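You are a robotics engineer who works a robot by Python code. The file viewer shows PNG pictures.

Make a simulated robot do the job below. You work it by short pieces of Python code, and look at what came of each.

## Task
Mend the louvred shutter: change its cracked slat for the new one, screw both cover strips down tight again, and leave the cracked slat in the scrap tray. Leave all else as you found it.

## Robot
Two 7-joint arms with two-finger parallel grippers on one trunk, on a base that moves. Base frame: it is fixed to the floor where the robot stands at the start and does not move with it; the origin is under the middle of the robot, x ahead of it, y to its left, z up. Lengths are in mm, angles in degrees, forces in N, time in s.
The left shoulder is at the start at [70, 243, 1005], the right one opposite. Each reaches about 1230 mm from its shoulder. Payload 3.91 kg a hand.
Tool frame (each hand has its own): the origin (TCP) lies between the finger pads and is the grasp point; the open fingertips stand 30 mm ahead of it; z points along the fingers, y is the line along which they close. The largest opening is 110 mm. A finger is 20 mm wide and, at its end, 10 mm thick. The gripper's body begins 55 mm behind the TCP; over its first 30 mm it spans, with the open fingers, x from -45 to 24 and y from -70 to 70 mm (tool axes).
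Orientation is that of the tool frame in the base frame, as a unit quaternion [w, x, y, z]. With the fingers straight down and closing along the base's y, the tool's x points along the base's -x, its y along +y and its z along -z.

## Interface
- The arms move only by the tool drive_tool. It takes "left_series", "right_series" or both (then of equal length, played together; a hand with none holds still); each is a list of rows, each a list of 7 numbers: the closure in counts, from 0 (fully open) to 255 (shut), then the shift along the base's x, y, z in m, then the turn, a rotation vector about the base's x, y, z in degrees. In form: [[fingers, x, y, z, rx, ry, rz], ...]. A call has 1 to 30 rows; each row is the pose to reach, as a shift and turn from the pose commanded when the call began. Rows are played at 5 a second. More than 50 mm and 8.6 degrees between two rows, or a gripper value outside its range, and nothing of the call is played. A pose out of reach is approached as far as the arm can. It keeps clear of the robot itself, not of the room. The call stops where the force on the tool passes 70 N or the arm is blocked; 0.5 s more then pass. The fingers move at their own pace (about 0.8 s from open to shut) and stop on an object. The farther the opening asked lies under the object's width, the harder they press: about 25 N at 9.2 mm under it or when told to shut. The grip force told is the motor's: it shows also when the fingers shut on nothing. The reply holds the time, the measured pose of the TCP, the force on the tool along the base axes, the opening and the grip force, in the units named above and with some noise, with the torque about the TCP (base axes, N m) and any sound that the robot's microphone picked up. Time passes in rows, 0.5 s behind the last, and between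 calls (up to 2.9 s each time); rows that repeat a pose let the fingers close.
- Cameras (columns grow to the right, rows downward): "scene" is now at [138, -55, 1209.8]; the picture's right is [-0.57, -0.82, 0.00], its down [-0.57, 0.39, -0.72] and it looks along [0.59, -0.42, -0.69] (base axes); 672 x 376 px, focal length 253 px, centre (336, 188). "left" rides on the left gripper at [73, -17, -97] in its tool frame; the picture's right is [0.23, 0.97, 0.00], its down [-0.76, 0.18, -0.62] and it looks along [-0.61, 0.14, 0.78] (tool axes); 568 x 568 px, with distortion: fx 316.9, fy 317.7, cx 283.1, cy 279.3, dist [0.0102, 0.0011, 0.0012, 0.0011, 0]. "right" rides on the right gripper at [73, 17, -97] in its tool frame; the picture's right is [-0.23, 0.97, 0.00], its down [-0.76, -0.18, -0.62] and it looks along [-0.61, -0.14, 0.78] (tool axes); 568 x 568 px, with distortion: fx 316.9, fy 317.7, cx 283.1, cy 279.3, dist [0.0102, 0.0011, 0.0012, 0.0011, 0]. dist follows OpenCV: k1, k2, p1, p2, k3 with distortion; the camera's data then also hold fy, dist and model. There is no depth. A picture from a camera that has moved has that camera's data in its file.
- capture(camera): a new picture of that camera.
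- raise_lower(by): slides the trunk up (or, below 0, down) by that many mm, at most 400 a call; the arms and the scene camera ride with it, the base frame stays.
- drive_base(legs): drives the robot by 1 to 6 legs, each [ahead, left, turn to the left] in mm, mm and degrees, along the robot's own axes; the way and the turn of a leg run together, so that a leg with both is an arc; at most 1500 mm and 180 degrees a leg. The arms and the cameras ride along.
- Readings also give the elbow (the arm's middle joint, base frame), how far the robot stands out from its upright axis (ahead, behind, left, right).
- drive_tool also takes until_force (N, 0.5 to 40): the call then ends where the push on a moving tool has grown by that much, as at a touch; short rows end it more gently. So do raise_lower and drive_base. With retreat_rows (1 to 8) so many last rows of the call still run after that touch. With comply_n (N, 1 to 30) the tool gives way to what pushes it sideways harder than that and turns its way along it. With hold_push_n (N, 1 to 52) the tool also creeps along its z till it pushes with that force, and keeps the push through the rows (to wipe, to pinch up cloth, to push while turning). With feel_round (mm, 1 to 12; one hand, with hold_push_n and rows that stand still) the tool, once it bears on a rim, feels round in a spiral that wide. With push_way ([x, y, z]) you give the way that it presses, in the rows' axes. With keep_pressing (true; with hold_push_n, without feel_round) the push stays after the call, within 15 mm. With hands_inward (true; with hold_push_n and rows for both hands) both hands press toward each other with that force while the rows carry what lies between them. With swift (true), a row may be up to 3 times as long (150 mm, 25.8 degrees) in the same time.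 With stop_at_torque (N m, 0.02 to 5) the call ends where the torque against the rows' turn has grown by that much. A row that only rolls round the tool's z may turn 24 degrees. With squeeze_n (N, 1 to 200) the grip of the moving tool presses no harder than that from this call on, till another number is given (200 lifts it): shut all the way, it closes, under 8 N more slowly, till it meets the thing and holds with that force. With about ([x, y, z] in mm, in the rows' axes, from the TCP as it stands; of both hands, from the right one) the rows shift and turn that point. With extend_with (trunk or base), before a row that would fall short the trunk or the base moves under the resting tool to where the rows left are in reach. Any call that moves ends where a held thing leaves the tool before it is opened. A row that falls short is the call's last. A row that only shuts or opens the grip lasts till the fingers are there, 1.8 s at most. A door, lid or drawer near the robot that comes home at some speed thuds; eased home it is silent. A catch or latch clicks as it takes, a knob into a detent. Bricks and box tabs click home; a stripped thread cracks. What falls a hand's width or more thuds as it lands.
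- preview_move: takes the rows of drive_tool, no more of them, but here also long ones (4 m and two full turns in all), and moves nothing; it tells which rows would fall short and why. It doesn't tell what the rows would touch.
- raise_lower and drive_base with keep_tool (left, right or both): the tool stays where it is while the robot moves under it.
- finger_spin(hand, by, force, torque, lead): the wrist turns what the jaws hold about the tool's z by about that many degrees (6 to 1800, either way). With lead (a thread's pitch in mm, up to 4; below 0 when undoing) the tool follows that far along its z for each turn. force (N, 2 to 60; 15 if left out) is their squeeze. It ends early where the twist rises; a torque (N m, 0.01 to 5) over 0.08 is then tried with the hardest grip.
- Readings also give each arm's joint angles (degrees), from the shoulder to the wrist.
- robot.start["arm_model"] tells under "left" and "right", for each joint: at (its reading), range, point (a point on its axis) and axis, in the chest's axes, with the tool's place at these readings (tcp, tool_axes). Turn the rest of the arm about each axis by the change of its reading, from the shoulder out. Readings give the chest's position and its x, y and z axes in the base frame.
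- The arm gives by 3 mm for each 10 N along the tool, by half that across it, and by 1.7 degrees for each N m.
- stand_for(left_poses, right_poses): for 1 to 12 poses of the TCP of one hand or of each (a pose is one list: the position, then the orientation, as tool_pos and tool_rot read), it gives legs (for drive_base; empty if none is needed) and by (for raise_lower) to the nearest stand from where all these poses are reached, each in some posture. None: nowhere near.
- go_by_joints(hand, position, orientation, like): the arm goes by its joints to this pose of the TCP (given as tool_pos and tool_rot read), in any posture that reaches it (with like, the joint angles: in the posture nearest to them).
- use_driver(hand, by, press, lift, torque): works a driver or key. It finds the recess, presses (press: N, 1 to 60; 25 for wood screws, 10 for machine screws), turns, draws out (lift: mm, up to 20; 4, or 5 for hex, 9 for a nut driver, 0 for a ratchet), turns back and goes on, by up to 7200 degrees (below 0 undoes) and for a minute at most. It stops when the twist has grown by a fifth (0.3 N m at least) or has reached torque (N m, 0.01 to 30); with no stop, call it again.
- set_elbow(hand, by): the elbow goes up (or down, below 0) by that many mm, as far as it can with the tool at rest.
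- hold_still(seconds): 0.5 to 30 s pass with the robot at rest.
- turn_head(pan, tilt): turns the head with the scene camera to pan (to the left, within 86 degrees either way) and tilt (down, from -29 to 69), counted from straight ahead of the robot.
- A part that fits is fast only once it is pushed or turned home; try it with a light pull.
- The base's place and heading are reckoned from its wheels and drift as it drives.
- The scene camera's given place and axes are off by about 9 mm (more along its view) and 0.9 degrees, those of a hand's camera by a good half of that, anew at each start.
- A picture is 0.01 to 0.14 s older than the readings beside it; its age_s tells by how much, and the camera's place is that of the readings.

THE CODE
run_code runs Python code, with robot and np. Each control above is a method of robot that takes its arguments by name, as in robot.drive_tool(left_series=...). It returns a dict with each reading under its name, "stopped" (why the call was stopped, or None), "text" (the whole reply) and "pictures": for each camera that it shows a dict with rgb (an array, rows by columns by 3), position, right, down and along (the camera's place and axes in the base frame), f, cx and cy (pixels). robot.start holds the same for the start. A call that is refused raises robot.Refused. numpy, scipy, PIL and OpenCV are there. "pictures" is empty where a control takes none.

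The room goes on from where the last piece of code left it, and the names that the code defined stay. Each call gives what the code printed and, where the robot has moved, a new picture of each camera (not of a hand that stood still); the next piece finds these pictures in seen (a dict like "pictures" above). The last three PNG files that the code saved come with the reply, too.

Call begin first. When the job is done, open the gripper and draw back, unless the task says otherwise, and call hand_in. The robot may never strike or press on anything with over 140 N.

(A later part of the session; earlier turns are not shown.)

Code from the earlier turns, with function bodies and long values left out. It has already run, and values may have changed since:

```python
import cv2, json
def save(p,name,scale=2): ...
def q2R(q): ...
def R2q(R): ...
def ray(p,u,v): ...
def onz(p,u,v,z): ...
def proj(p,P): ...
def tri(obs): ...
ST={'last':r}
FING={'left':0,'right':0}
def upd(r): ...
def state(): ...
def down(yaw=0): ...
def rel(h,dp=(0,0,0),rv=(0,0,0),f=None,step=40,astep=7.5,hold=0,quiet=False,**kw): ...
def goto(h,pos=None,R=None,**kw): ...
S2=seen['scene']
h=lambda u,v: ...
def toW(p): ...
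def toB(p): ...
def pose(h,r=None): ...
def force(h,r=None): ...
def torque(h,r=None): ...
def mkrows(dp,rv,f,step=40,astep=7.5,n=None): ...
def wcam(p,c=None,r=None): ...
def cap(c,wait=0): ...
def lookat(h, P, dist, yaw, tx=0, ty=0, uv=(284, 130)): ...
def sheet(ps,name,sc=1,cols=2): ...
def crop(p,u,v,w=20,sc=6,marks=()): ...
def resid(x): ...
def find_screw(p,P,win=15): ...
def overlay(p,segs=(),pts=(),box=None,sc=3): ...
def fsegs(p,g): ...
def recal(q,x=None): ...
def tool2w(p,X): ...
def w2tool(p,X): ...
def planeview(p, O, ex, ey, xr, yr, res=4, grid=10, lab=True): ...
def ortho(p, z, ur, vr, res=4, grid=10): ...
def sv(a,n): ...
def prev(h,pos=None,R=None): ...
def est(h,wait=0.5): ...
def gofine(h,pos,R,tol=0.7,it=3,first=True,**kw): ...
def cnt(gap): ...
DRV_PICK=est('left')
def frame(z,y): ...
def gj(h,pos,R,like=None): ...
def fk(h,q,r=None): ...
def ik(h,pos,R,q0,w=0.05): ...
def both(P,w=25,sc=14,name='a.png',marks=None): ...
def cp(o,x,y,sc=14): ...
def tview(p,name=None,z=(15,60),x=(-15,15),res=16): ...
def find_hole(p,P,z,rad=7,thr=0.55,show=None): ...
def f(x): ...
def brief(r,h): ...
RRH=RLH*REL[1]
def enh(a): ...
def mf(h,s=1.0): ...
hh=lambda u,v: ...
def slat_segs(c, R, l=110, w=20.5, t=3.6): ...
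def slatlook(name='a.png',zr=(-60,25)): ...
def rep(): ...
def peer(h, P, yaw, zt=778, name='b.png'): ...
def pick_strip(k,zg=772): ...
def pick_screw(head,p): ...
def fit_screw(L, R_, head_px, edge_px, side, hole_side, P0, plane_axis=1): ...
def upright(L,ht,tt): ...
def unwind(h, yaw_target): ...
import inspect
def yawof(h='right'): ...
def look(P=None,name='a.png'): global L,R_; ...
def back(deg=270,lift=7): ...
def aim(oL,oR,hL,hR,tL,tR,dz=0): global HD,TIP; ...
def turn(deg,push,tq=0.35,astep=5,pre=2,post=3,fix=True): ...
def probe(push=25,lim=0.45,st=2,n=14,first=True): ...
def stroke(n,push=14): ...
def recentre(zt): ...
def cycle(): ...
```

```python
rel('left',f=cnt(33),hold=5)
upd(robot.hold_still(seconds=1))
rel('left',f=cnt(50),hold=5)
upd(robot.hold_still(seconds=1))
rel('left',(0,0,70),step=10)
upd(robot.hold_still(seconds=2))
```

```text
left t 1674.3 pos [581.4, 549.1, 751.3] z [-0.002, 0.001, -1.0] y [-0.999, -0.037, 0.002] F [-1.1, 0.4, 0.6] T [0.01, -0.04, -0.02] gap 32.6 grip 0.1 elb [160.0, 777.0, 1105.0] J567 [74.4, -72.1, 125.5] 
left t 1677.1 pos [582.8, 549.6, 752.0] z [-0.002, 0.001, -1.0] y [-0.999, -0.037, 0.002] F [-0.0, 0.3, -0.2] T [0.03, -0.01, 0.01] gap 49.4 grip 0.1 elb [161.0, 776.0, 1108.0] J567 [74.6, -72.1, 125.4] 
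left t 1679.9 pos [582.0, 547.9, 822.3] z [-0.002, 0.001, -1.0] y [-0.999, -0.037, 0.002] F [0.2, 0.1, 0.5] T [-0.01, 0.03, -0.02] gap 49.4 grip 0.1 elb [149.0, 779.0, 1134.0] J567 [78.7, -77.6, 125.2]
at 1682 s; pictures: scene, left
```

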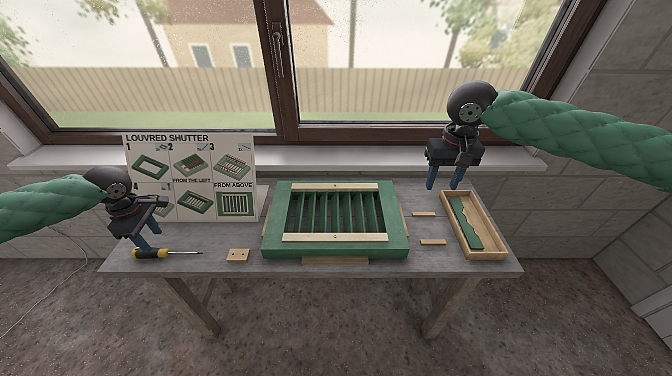

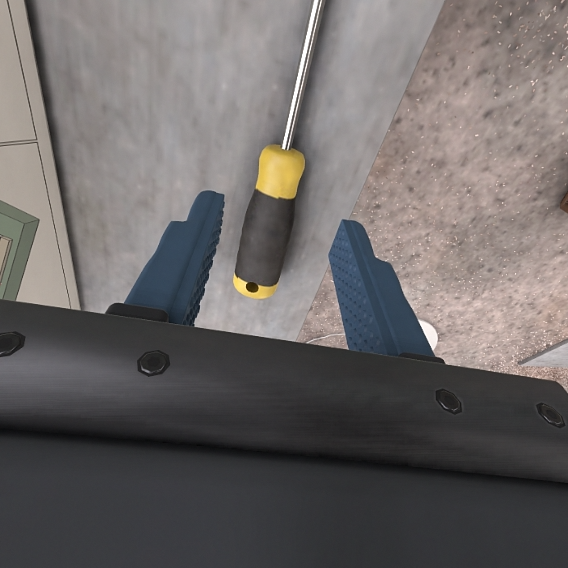

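```python
rel('left',(-30,0,170),f=0)
FING['right']=0
p_,R__=lookat('right',(729,21,770),360,0,0,0,(284,150)); print(p_)
goto('right',p_,R__)
R_=cap('right',0.5); sv(R_['rgb'],'a.png')
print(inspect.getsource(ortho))
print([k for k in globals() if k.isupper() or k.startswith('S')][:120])
```

```text
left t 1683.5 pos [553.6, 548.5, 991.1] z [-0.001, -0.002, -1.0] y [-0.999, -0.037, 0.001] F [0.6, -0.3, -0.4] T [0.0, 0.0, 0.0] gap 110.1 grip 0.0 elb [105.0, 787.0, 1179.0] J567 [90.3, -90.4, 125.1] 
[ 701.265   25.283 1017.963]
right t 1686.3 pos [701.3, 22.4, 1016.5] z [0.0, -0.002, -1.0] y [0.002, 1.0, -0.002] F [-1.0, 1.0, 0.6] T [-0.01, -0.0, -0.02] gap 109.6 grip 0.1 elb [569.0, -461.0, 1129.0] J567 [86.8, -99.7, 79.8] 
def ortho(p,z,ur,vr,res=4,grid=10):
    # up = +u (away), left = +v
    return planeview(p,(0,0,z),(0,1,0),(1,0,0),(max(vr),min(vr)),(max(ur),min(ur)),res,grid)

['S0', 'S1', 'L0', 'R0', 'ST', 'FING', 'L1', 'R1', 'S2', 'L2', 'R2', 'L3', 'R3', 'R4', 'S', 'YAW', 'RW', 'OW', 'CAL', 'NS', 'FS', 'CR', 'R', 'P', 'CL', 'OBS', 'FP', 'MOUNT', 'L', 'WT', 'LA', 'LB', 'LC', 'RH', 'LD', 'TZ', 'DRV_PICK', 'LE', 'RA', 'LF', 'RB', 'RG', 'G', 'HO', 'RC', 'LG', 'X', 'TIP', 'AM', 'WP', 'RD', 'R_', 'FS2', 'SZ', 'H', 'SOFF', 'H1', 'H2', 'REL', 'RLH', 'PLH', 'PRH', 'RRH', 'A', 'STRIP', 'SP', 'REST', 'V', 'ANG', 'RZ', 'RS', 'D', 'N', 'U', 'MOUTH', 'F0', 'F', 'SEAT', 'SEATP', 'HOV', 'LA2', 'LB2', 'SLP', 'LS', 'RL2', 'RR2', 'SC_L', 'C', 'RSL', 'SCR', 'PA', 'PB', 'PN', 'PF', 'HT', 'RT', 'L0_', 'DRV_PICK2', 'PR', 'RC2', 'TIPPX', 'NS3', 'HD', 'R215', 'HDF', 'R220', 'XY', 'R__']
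at 1687 s; pictures: scene, right, left, a.png
```

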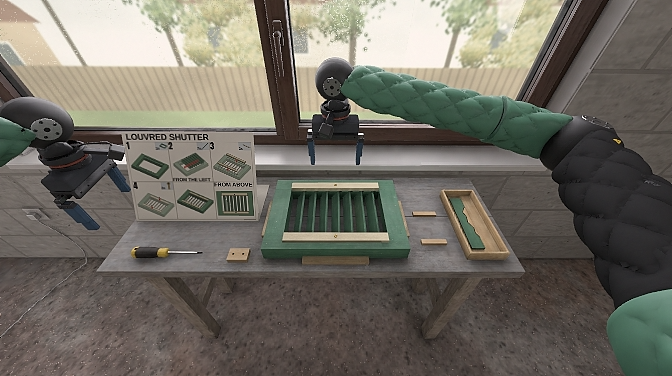

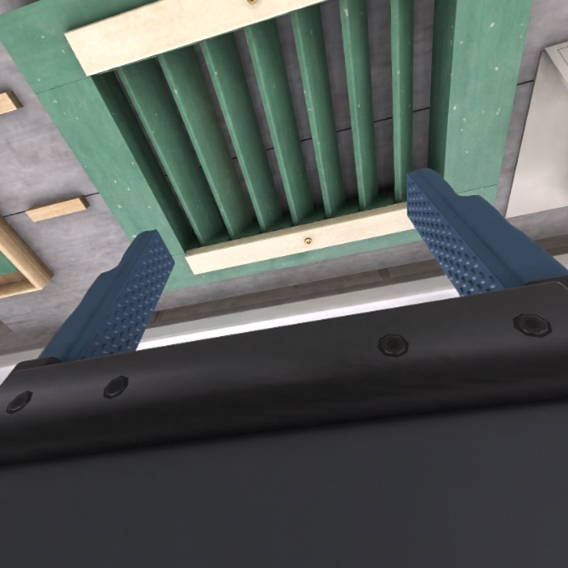

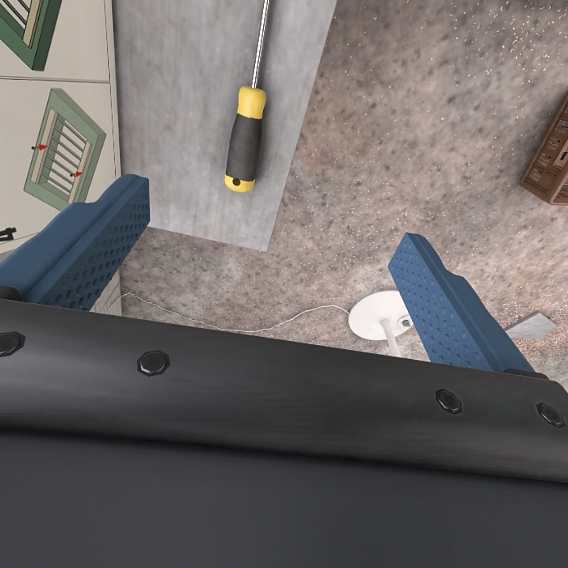

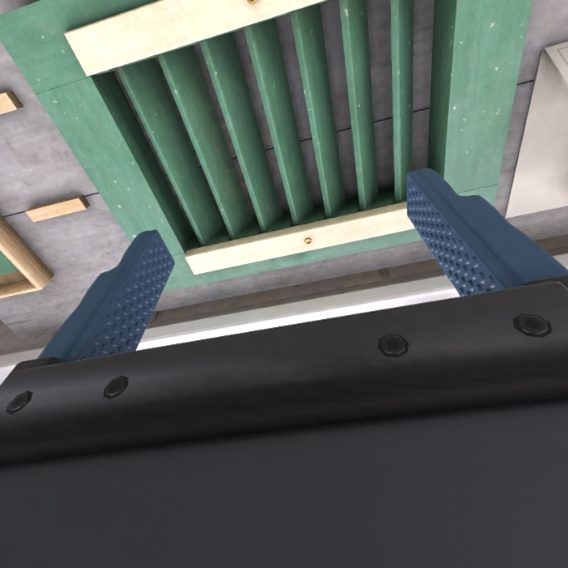

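```python
goto('right',(520,-400,1050),down(0))
goto('left',(480,520,1050),down(0))
S=cap('scene',0.5)
for k in ['S0','S1','S2']:
    s=globals()[k]; print(k,type(s), list(s.keys()) if isinstance(s,dict) else None)
    if isinstance(s,dict): print(np.round(s['position'],1),np.round(s['along'],3))
print(np.round(S['position'],1),np.round(S['along'],3))
sv(np.vstack([cv2.resize(x,None,fx=2,fy=2,interpolation=cv2.INTER_CUBIC) for x in (robot.start['pictures']['scene']['rgb'],S['rgb'])]),'a.png')
```

```text
right t 1689.7 pos [519.2, -400.1, 1053.0] z [0.002, 0.0, -1.0] y [-0.0, 1.0, 0.0] F [0.3, -0.7, -0.1] T [0.02, -0.0, -0.02] gap 109.6 grip 0.1 elb [184.0, -770.0, 1171.0] J567 [95.7, -97.7, 52.4] 
left t 1693.0 pos [481.5, 521.9, 1049.0] z [0.002, -0.002, -1.0] y [0.002, 1.0, -0.002] F [0.1, 0.7, 0.3] T [-0.02, -0.02, 0.04] gap 110.1 grip 0.2 elb [51.0, 784.0, 1215.0] J567 [97.3, -92.0, 36.0] 
S0 <class 'dict'> ['position', 'right', 'down', 'along', 'f', 'cx', 'cy', 'age_s', 'rgb']
[ 138.   -55.  1209.8] [ 0.592 -0.419 -0.689]
S1 <class 'dict'> ['position', 'right', 'down', 'along', 'f', 'cx', 'cy', 'age_s', 'rgb']
[ 160.    15.2 1222.9] [ 0.801  0.144 -0.582]
S2 <class 'dict'> ['position', 'right', 'down', 'along', 'f', 'cx', 'cy', 'age_s', 'rgb']
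[ 158.2   18.3 1225.8] [ 0.802  0.142 -0.581]
[ 153.6    3.8 1382.2] [ 0.74   0.002 -0.673]
at 1694 s; pictures: scene, right, left, a.png
```

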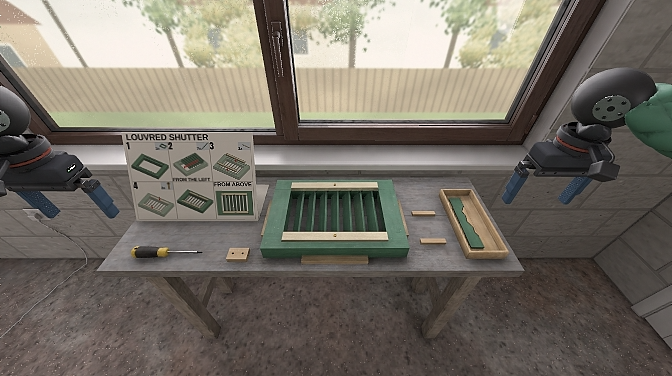

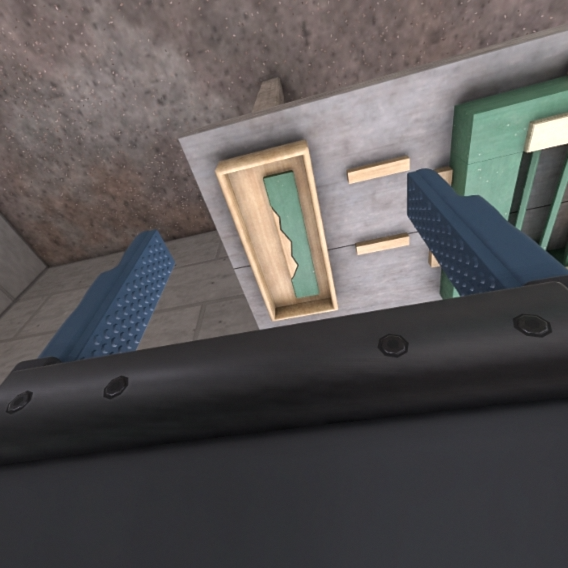

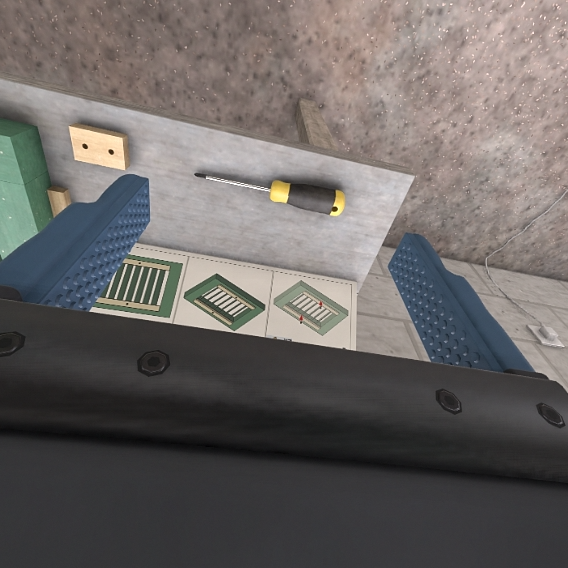

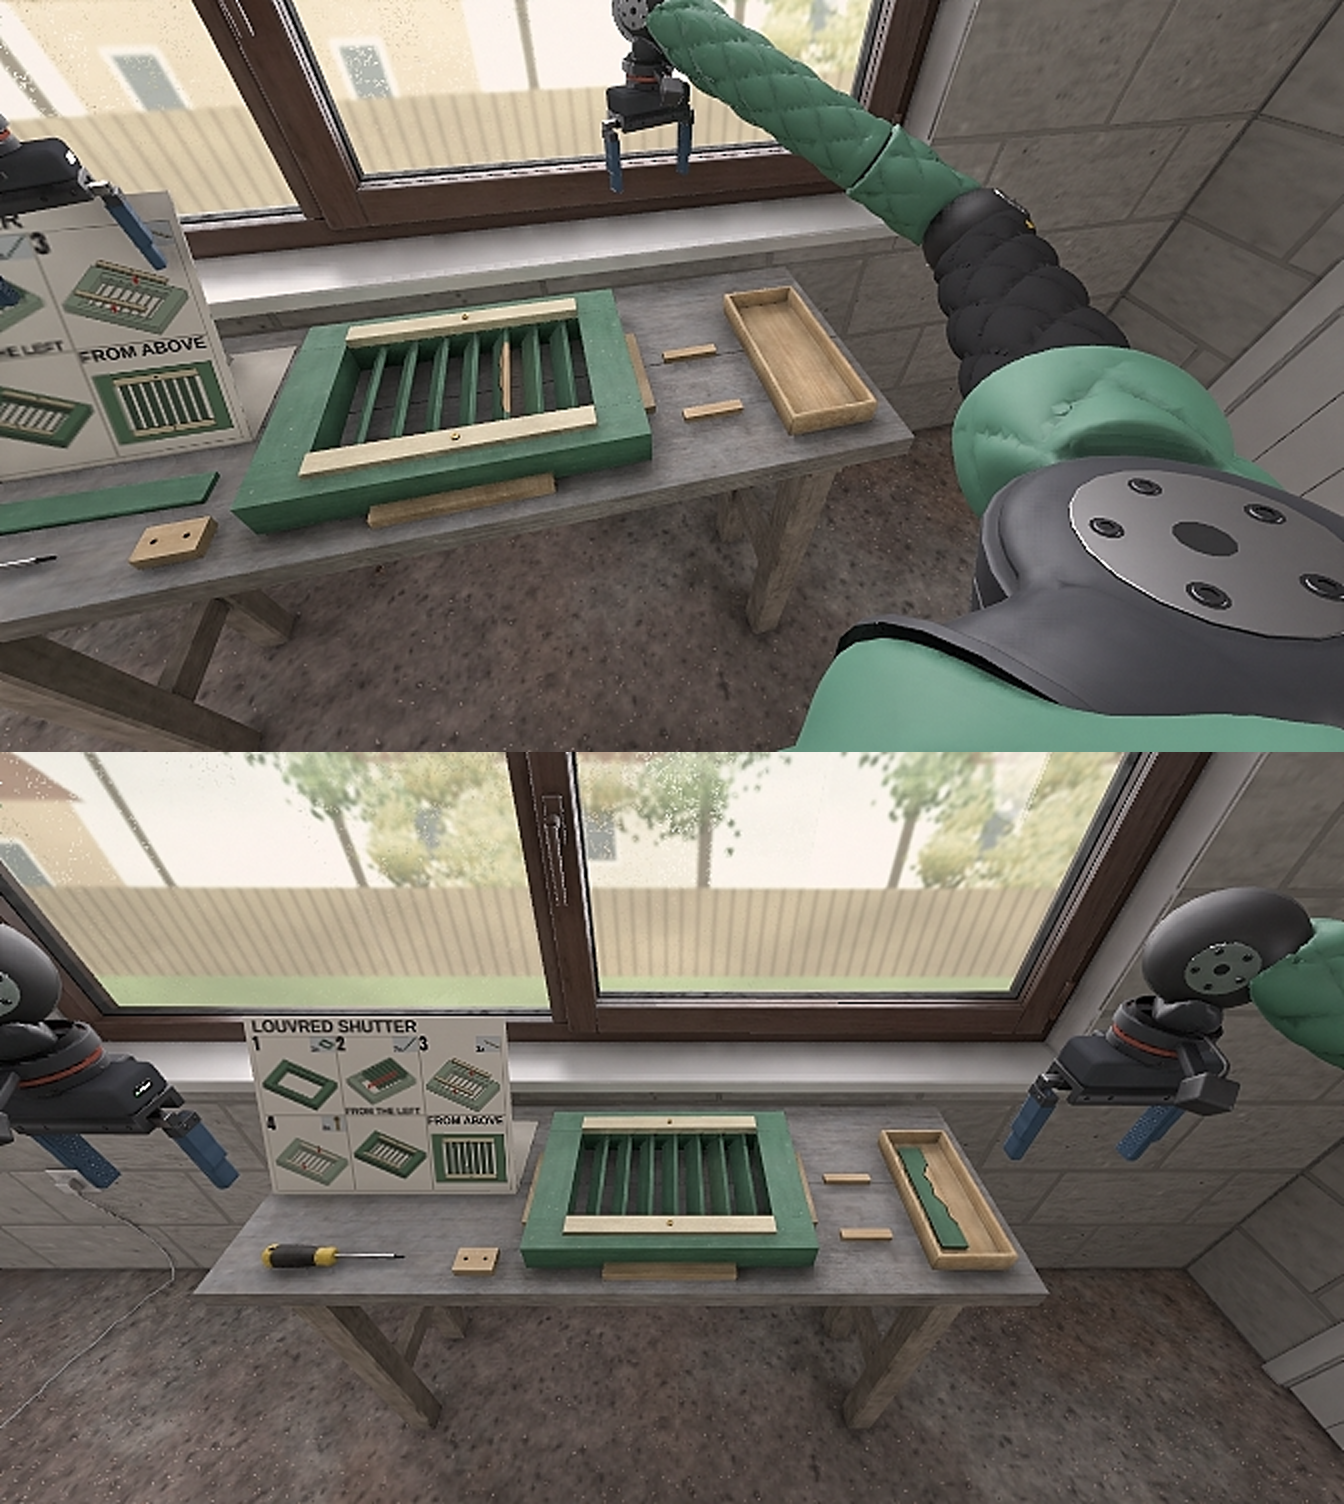

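```python
a=ortho(wcam(S2,'scene'),725,(500,960),(-500,720),res=1.1,grid=100)
b=ortho(S,725,(500,960),(-500,720),res=1.1,grid=100)
sv(np.vstack([np.array(a),np.array(b)]),'a.png')
```

```text
at 1694 s; pictures: a.png
```

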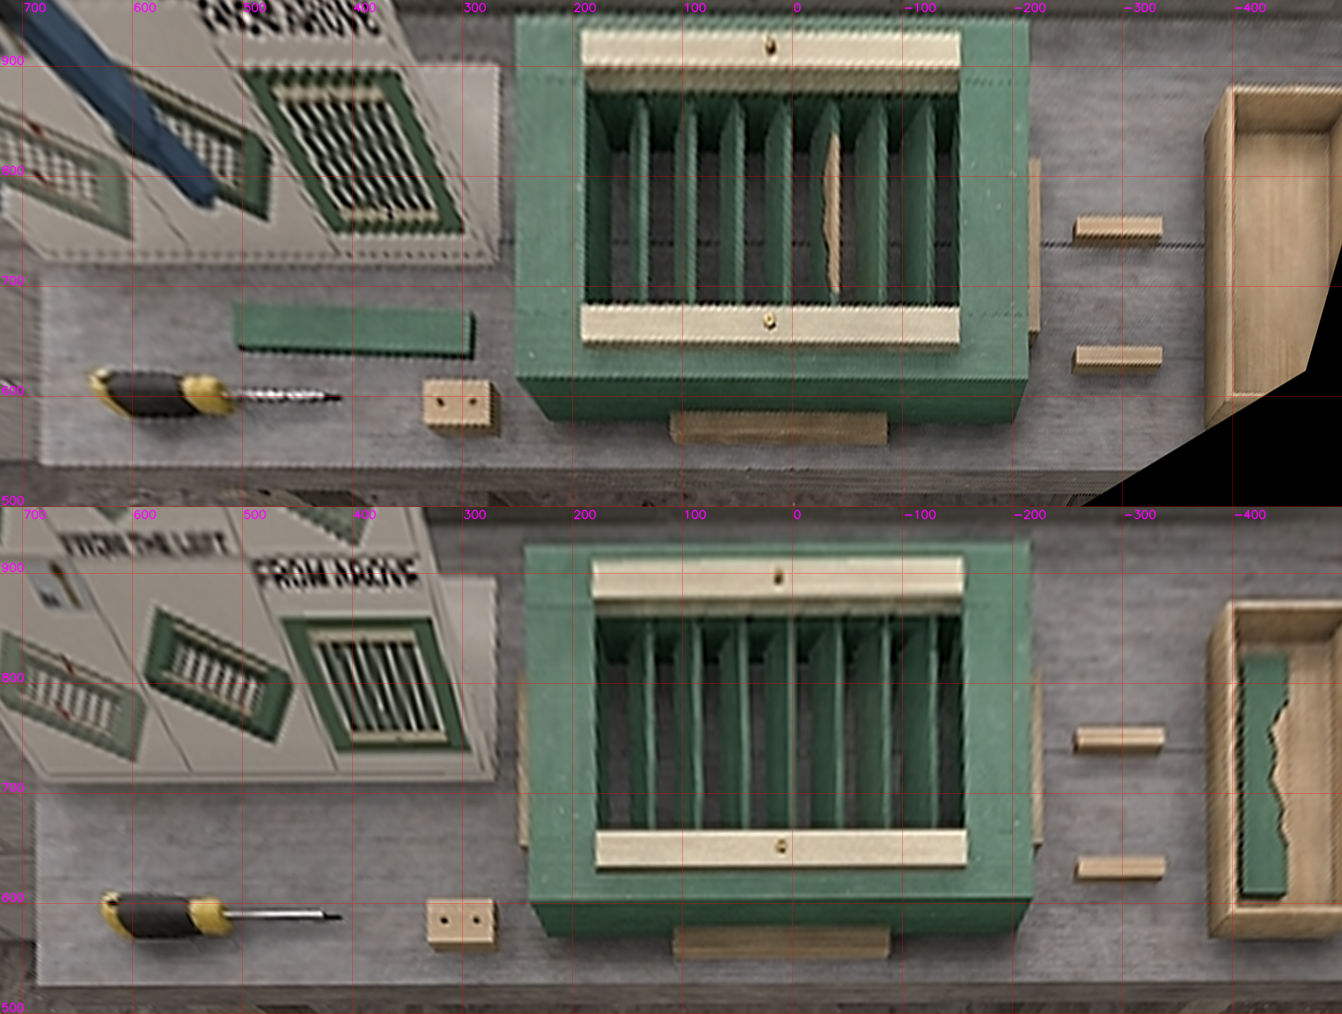

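Request:
hand_in()

```text
Handed in.
```

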